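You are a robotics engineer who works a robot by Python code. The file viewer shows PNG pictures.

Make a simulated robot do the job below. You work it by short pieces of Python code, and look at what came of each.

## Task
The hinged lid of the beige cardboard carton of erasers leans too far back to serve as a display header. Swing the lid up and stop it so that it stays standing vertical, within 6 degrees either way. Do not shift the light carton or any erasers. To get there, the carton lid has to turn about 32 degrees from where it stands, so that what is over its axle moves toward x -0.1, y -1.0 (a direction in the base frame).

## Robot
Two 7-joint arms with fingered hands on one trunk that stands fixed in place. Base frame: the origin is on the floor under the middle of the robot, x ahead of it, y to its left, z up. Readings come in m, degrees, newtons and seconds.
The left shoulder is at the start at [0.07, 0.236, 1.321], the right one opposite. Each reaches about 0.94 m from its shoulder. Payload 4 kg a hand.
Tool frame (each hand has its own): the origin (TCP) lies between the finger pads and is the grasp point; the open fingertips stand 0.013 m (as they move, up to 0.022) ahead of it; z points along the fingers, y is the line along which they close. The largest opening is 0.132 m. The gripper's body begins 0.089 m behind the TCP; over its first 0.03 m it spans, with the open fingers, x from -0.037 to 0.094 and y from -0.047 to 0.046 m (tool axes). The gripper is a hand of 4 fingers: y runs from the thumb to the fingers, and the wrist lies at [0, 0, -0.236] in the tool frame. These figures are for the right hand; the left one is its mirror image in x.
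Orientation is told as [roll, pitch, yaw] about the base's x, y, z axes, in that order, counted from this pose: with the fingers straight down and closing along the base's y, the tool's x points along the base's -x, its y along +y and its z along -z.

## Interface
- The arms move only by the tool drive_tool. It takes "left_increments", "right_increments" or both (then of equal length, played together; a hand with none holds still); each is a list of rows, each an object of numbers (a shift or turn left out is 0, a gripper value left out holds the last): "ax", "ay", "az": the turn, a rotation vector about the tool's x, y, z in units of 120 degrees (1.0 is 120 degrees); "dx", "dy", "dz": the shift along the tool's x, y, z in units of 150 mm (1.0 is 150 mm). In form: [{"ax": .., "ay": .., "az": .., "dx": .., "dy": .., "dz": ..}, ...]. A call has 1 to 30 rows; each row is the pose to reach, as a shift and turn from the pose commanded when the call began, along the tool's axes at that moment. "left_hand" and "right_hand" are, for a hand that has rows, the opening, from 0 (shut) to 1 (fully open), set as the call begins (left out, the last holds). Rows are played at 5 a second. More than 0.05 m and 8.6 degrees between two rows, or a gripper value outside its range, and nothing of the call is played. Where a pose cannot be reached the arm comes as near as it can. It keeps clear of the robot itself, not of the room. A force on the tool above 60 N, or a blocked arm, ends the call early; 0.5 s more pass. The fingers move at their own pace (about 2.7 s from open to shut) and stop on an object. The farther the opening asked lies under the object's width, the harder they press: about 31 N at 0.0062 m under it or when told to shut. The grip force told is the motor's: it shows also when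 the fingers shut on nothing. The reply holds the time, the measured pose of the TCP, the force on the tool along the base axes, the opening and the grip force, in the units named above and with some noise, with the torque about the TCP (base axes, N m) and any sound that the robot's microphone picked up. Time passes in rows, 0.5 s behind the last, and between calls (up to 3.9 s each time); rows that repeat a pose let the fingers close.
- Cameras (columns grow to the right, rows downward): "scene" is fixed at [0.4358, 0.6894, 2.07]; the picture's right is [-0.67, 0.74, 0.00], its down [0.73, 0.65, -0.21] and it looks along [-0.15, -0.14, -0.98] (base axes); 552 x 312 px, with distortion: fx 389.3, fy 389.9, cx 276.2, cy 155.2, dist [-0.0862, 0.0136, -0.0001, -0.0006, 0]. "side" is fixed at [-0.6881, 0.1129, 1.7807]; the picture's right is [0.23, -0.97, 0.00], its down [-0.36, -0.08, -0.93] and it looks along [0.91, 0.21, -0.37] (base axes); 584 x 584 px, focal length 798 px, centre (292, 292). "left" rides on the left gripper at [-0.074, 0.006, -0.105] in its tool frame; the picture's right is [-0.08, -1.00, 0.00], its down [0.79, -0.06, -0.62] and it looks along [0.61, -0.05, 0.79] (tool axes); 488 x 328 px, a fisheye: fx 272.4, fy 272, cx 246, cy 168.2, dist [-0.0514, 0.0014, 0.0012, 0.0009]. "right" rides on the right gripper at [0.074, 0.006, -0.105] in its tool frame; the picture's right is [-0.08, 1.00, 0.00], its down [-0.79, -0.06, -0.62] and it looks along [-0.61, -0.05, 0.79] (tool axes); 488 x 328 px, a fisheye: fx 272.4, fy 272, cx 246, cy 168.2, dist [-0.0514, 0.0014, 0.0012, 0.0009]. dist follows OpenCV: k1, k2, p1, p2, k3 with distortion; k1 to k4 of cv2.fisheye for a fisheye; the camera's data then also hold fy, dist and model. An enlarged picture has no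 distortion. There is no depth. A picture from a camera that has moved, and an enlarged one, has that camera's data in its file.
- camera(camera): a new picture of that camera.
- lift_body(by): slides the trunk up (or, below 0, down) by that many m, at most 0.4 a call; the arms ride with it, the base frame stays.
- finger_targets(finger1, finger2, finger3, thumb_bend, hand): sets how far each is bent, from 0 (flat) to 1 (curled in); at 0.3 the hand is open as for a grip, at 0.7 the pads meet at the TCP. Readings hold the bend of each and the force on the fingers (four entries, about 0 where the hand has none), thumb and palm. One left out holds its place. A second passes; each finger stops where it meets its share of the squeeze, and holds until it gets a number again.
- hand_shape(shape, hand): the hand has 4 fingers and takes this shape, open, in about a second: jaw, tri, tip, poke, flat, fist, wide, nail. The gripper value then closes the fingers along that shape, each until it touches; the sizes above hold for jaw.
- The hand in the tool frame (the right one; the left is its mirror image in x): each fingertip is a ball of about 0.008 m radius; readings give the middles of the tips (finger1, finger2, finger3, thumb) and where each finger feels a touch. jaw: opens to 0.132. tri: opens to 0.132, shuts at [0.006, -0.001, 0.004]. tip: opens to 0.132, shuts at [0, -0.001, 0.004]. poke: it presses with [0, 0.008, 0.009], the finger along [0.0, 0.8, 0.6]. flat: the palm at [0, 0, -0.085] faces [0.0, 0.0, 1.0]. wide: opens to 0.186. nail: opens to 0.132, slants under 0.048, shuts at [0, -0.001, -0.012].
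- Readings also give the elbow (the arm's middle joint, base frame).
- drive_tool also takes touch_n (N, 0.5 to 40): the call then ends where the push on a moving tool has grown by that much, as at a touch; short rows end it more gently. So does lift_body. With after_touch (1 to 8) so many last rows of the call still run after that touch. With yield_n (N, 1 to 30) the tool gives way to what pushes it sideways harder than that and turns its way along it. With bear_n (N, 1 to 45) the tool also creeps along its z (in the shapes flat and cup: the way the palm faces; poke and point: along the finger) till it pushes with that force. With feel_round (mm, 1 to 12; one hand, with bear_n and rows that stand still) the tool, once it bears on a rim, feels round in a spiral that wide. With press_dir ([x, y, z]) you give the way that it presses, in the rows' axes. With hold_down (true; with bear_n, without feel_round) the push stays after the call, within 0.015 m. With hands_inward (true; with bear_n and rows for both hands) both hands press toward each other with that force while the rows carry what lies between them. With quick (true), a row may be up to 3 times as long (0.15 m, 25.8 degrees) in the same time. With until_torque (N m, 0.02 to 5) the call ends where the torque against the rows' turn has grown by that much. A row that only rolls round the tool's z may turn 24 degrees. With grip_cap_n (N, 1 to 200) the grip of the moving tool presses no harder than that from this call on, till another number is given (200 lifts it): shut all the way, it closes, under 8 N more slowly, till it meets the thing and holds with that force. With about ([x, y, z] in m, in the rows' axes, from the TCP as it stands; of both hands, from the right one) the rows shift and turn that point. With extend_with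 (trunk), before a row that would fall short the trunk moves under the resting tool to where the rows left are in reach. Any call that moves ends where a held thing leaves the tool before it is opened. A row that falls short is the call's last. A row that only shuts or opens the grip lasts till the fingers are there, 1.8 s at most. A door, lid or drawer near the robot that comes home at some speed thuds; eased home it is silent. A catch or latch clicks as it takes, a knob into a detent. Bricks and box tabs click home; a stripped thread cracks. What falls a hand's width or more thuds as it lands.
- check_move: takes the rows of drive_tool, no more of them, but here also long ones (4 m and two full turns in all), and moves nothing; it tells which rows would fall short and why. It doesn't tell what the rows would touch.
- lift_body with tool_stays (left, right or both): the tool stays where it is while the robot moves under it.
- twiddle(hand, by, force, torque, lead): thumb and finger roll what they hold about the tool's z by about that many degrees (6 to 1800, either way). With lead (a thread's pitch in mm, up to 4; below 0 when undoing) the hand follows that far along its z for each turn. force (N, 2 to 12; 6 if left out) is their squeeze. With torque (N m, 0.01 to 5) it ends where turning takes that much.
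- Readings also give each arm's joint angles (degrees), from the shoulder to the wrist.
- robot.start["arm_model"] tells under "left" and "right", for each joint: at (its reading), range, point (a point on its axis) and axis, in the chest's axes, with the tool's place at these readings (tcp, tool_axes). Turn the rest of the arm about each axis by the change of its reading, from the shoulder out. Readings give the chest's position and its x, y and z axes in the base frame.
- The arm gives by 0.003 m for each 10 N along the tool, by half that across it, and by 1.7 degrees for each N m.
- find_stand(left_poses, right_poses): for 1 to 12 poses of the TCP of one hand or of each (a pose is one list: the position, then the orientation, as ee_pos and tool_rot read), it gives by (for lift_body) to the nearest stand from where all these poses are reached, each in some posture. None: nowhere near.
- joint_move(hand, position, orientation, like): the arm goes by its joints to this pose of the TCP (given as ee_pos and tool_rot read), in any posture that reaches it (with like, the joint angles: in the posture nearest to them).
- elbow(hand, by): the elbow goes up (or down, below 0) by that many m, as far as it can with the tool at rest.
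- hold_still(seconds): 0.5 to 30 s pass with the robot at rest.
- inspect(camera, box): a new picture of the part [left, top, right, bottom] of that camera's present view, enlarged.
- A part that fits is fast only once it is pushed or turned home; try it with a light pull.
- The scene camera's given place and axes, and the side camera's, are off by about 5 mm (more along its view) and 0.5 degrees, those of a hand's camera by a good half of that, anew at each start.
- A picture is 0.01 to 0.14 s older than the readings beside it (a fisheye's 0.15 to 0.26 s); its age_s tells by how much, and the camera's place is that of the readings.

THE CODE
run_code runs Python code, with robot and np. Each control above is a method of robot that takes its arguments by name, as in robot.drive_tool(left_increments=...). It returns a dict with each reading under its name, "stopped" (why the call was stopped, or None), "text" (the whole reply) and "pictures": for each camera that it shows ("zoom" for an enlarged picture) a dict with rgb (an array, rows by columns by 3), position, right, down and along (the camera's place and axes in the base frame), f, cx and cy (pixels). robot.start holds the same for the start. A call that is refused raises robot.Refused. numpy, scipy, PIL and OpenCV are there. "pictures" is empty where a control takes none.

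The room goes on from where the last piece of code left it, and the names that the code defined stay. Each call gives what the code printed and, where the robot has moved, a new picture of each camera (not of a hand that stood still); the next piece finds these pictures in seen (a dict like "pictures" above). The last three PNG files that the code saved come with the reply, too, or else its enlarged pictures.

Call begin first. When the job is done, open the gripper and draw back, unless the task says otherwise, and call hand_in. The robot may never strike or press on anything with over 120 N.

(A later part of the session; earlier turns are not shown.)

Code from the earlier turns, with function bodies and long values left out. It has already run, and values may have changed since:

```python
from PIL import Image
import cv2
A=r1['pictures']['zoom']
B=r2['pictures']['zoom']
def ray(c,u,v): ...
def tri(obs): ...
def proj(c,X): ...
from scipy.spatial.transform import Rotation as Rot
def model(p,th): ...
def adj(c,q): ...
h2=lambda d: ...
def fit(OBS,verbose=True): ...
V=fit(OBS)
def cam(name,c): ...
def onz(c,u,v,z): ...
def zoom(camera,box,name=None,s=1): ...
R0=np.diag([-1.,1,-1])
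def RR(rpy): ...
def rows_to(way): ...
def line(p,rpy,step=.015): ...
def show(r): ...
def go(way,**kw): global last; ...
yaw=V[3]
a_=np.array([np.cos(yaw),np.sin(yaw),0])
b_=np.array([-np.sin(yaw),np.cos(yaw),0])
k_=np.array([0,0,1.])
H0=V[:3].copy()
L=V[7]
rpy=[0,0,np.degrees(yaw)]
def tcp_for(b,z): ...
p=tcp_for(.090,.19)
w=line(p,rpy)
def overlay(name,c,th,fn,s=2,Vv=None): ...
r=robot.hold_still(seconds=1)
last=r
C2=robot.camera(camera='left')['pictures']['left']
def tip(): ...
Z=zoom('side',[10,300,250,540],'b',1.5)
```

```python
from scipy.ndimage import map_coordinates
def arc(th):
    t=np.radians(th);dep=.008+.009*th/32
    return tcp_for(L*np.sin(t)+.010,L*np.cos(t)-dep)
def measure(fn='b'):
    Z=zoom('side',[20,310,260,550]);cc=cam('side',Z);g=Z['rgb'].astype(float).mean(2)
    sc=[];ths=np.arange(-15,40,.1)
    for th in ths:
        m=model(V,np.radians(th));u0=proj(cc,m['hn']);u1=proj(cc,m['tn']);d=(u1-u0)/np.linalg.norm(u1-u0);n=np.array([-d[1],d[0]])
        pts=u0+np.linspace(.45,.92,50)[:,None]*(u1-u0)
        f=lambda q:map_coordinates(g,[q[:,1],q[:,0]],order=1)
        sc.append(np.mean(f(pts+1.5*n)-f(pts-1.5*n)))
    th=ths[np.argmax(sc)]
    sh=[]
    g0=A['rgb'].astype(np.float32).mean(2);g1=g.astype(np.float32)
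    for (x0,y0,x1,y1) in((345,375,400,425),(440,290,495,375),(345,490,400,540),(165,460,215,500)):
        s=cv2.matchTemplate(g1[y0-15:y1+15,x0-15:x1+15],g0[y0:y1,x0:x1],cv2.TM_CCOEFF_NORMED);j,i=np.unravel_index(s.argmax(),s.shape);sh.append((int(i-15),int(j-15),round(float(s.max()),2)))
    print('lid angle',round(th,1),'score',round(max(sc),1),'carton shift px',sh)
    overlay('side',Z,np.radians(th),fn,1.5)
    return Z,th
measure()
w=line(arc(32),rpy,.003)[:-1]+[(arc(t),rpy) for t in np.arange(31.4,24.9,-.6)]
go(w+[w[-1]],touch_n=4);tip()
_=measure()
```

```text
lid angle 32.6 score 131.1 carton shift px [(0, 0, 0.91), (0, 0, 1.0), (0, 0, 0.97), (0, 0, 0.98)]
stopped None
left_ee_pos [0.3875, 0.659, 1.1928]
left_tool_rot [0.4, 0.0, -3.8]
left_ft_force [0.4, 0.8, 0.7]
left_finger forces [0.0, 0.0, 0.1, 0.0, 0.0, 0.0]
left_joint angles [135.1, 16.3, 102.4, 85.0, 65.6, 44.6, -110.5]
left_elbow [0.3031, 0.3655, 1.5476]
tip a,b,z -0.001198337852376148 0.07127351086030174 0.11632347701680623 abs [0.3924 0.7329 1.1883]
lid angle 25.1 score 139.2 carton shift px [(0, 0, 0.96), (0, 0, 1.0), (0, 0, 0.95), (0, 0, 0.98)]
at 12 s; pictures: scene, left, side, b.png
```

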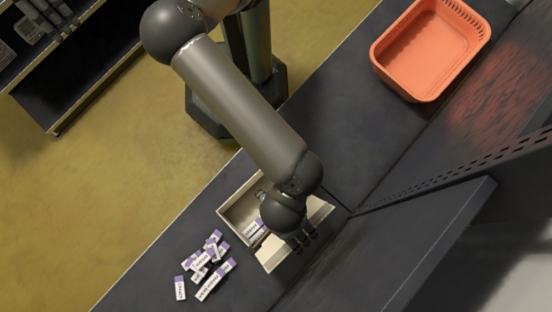

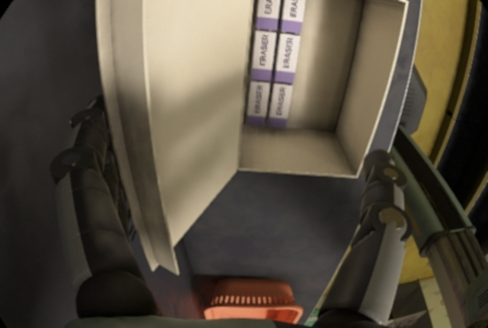

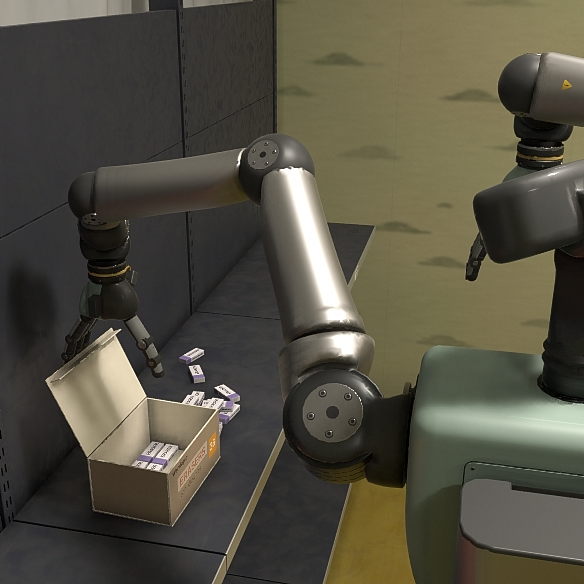

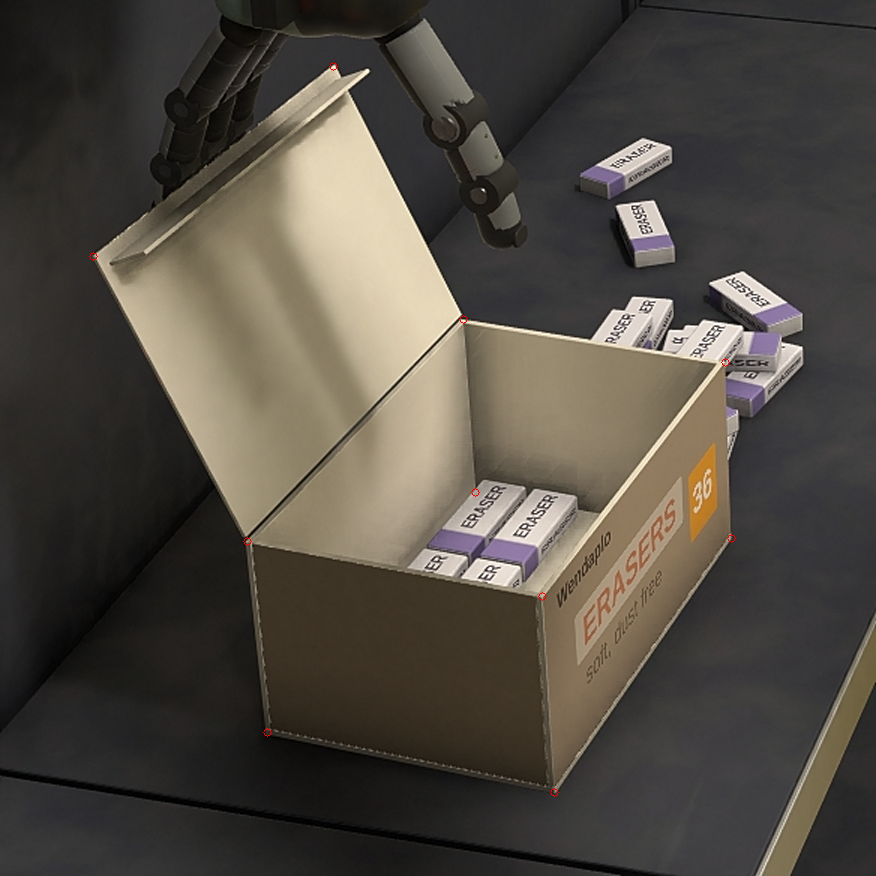

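```python
w=[(arc(t),rpy) for t in np.arange(24.2,14.5,-.7)]
go(w+[w[-1]],touch_n=4);tip()
Z,th=measure()
g0=A['rgb'].astype(np.float32).mean(2);g1=Z['rgb'].astype(np.float32).mean(2)
s=cv2.matchTemplate(g1[275:390,425:510],g0[290:375,440:495],cv2.TM_CCOEFF_NORMED)
if s[15,15]>.95 and abs(th-15)<3:
    w=[(arc(t),rpy) for t in np.arange(14.4,3.8,-.7)]
    go(w+[w[-1]],touch_n=4);tip()
    Z,th=measure()
```

```text
stopped None
left_ee_pos [0.3876, 0.6341, 1.2022]
left_tool_rot [-0.3, 0.1, -3.8]
left_ft_force [-0.3, 1.1, -0.3]
left_finger forces [0.0, 0.0, 0.2, 0.1, 0.1, 0.0]
left_joint angles [135.8, 12.7, 101.6, 89.0, 67.0, 44.7, -110.1]
left_elbow [0.3042, 0.3416, 1.555]
tip a,b,z 0.0005792643203186635 0.04637719902707676 0.12481935732898819 abs [0.3925 0.7079 1.1968]
lid angle 14.6 score 130.7 carton shift px [(0, 0, 0.98), (0, 0, 1.0), (0, 0, 0.96), (0, 0, 0.98)]
stopped None
left_ee_pos [0.3835, 0.6066, 1.2098]
left_tool_rot [-0.1, -0.3, -3.8]
left_ft_force [-0.4, 1.2, -0.5]
left_finger forces [0.0, 0.0, 0.1, 0.1, 0.1, 0.0]
left_joint angles [136.0, 7.6, 100.2, 94.7, 67.8, 43.4, -110.8]
left_elbow [0.311, 0.3114, 1.5613]
tip a,b,z -0.0016117689595630319 0.018681003436200022 0.13267766553371474 abs [0.3884 0.6804 1.2047]
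lid angle 3.7 score 112.5 carton shift px [(0, 0, 0.99), (0, 0, 0.99), (0, 0, 0.96), (0, 0, 0.97)]
at 19 s; pictures: scene, left, side, b.png
```

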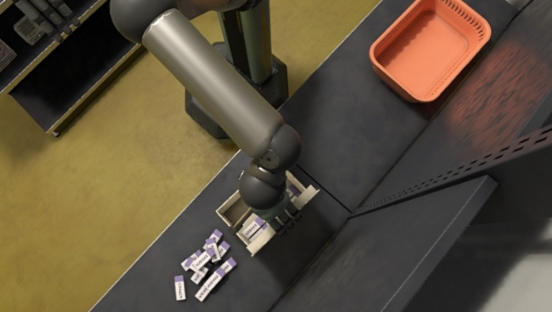

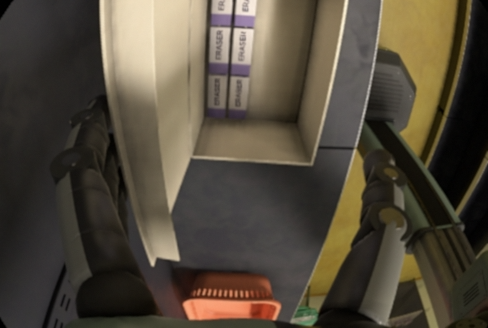

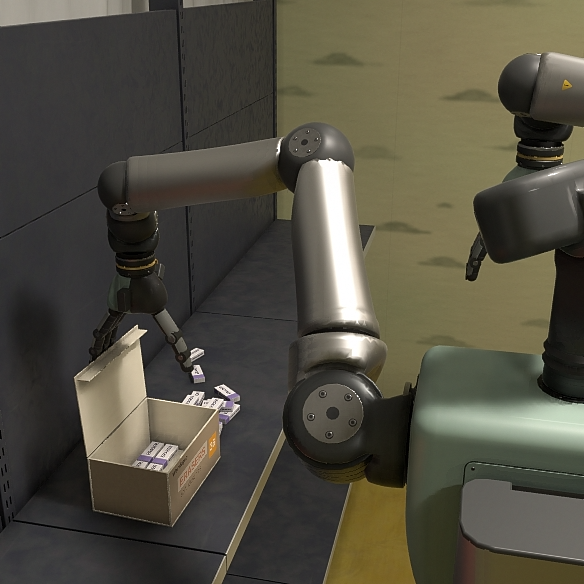

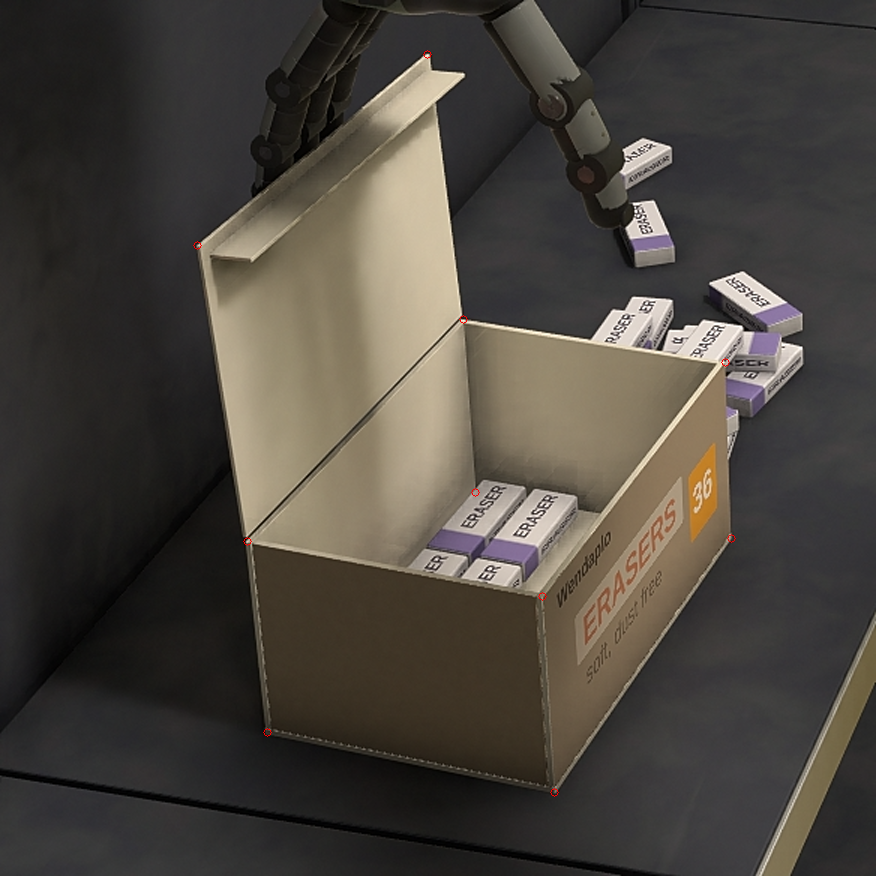

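```python
p0=np.array(last['left_ee_pos']);rp=last['left_tool_rot']
w=[(p0-b_*.0085*i/8+k_*.001*i/8,rp) for i in range(1,9)]
go(w+[w[-1]],touch_n=4);tip()
Z,th=measure('a')
p0=np.array(last['left_ee_pos']);rp=last['left_tool_rot']
go(line(p0+b_*.02,rp,.002));tip()
Z,th=measure()
```

```text
stopped None
left_ee_pos [0.3836, 0.5992, 1.211]
left_tool_rot [-0.1, -0.4, -3.9]
left_ft_force [-0.3, -0.8, 0.0]
left_finger forces [0.1, 0.0, 0.1, 0.1, 0.0, 0.1]
left_joint angles [135.9, 6.4, 100.0, 96.0, 68.0, 43.1, -110.8]
left_elbow [0.3141, 0.303, 1.563]
tip a,b,z -0.0008725074067465695 0.011304815366701882 0.1338777202183279 abs [0.3887 0.673  1.2059]
lid angle 0.7 score 109.3 carton shift px [(0, 0, 0.99), (0, 0, 0.99), (0, 0, 0.96), (0, 0, 0.96)]
stopped None
left_ee_pos [0.3841, 0.6194, 1.2103]
left_tool_rot [-0.2, -0.4, -3.9]
left_ft_force [-0.5, 0.6, 0.0]
left_finger forces [0.0, 0.0, 0.0, 0.0, 0.0, 0.0]
left_joint angles [136.4, 9.9, 100.8, 92.0, 67.3, 44.3, -110.5]
left_elbow [0.3084, 0.3244, 1.5623]
tip a,b,z -0.001741445339792598 0.0314832064849148 0.1330485923057878 abs [0.3892 0.6932 1.205 ]
lid angle 0.7 score 103.7 carton shift px [(0, 0, 0.98), (0, 0, 0.99), (0, 0, 0.95), (0, 0, 0.97)]
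at 24 s; pictures: scene, left, side, a.png, b.png
```

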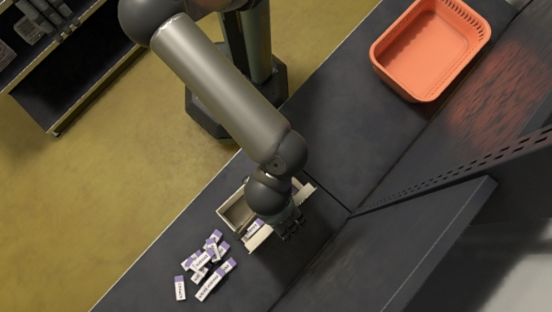

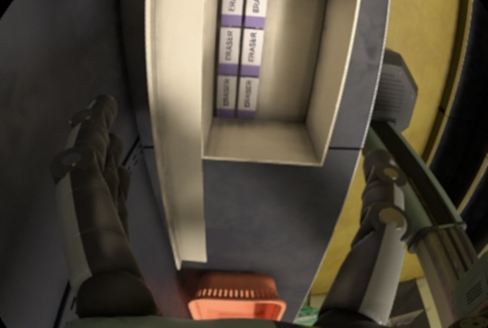

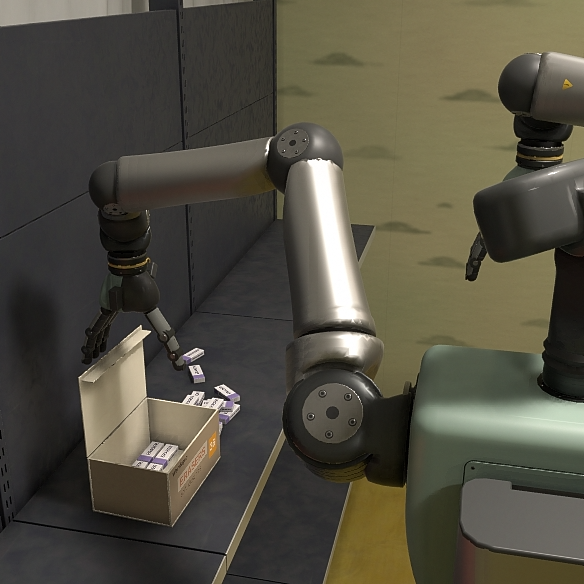

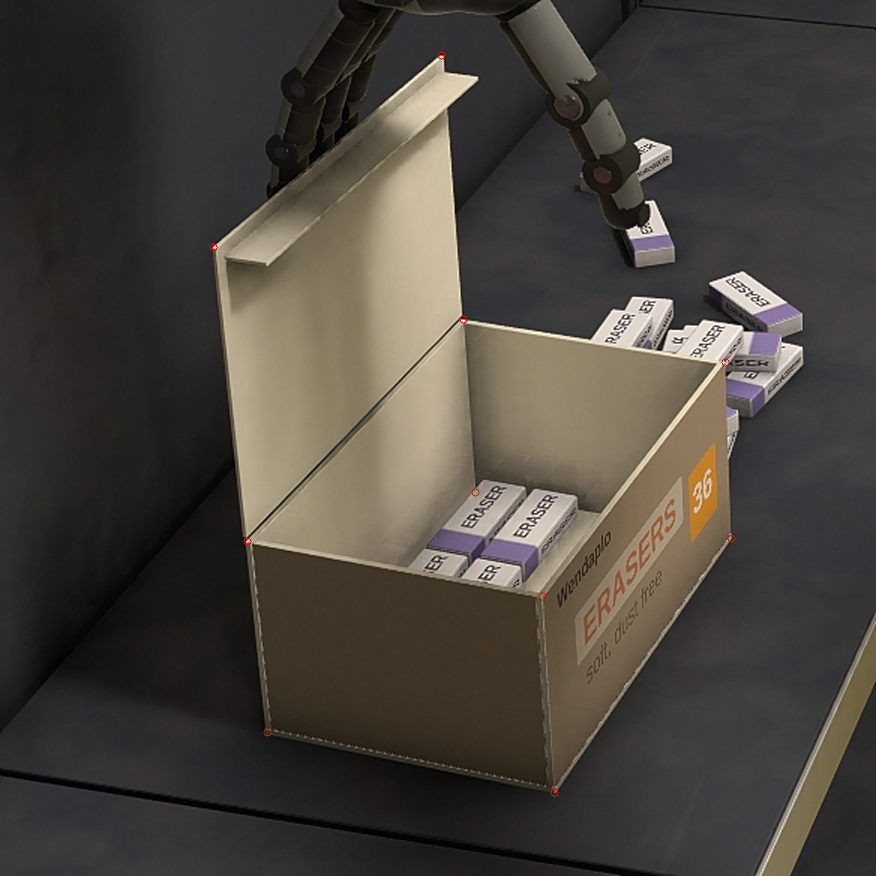

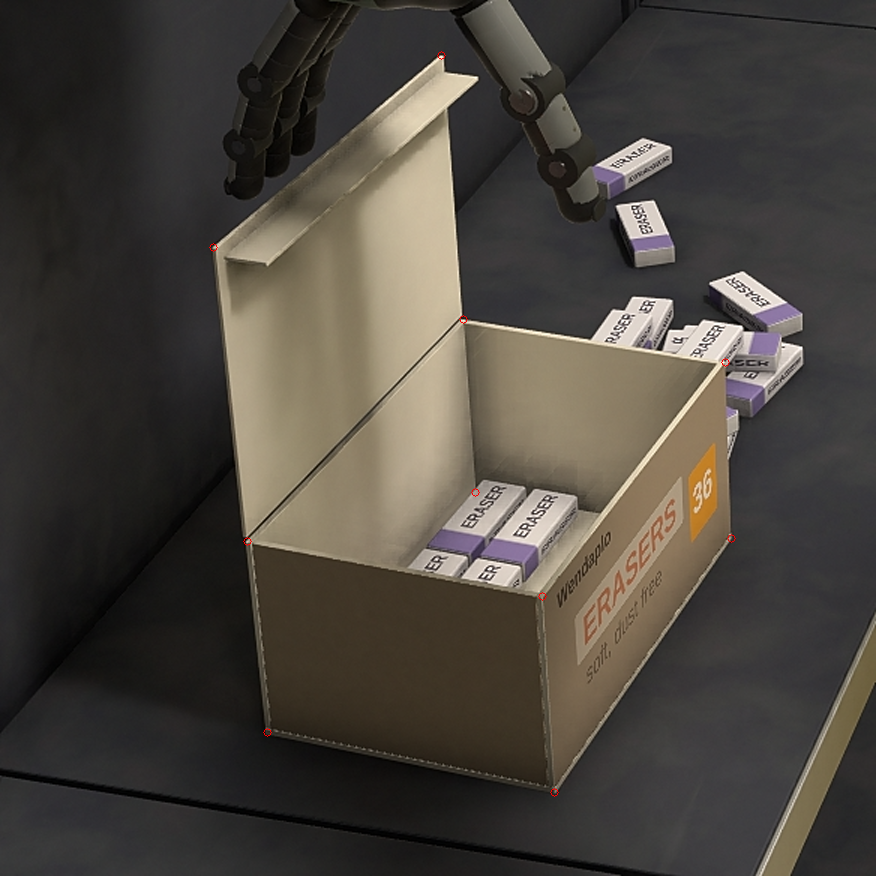

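```python
p0=np.array(last['left_ee_pos'])
go(line(p0+k_*.11,rpy,.01))
go(line([.442,.508,1.33],[0,0,0],.012))
last=robot.hold_still(seconds=8)
Z,th=measure('a')
C3=zoom('left',[20,0,260,180]);overlay('left',C3,np.radians(th),'b',1.6)
B3=zoom('scene',[200,140,360,300])
Image.fromarray(np.vstack([B['rgb'],B3['rgb']])).resize((828,945),Image.BICUBIC).save('c.png')
```

```text
stopped None
left_ee_pos [0.3867, 0.6196, 1.3221]
left_tool_rot [0.4, 0.2, -3.7]
left_ft_force [0.1, 0.1, 0.6]
left_finger forces [0.0, 0.0, 0.1, 0.0, 0.1, 0.0]
left_joint angles [151.3, 11.7, 105.5, 80.5, 68.9, 63.6, -100.2]
left_elbow [0.2339, 0.3332, 1.611]
stopped None
left_ee_pos [0.4386, 0.5064, 1.3284]
left_tool_rot [-0.1, 0.3, -0.2]
left_ft_force [-0.3, 0.2, 0.3]
left_finger forces [0.1, 0.0, 0.0, 0.0, 0.0, 0.0]
left_joint angles [152.5, -1.1, 115.3, 89.3, 68.1, 62.9, -86.4]
left_elbow [0.2443, 0.2589, 1.6202]
lid angle 0.8 score 93.0 carton shift px [(0, 0, 0.95), (0, 0, 0.99), (0, 0, 0.94), (0, 0, 0.97)]
at 37 s; pictures: scene, left, side, a.png, b.png, c.png
```

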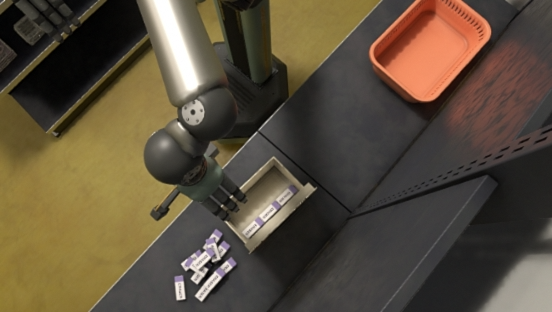

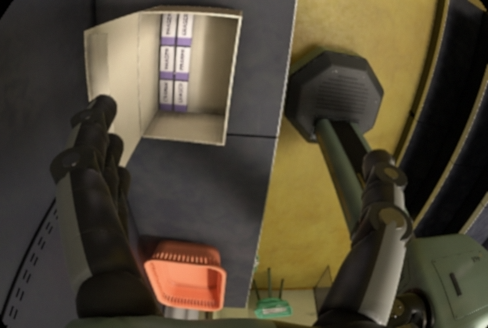

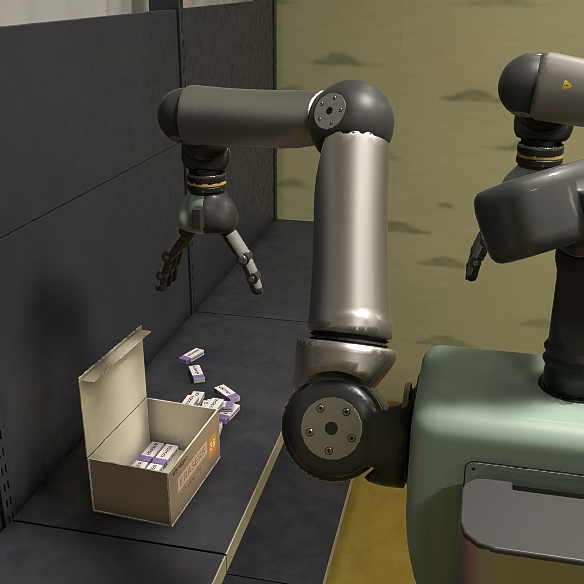

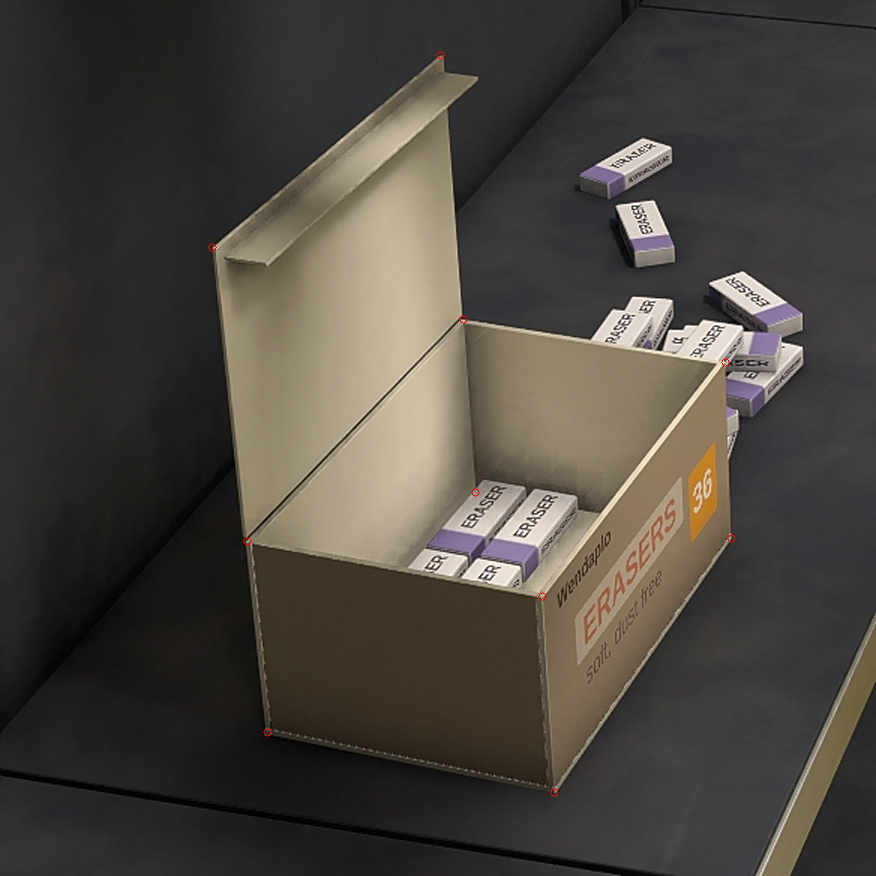

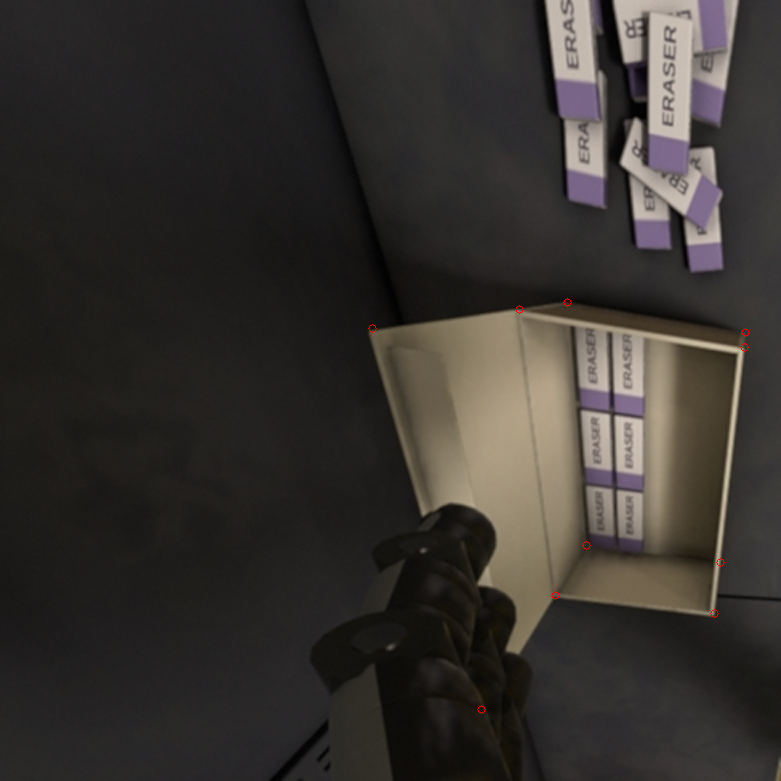

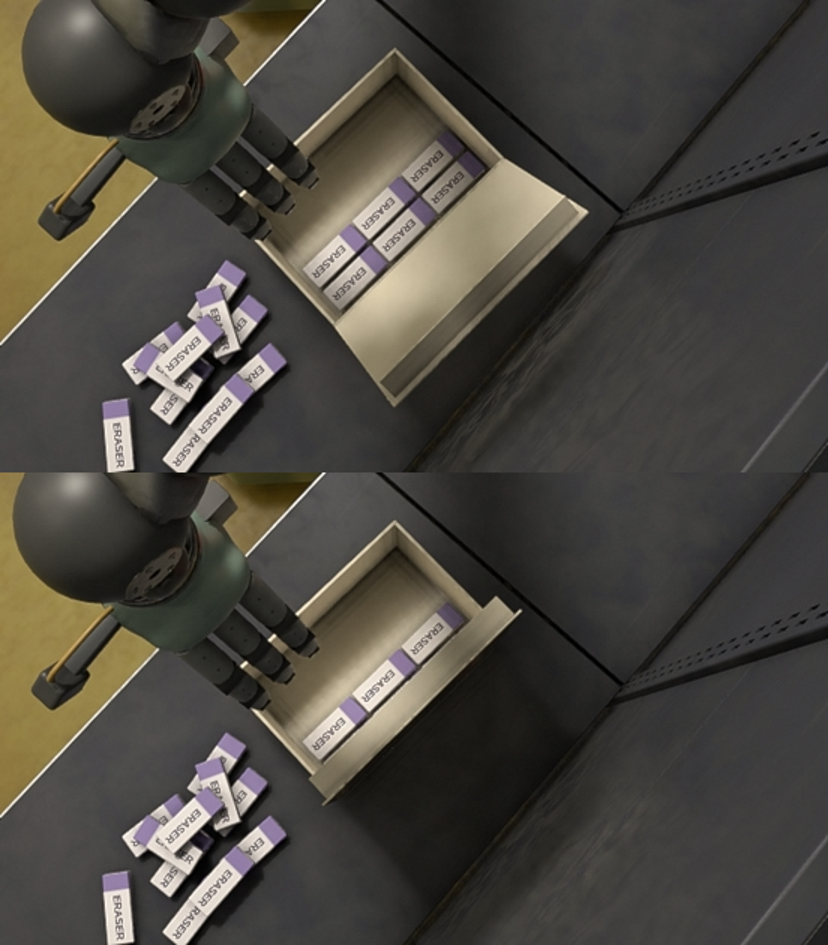

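Request:
hand_in()

```text
Handed in.
```

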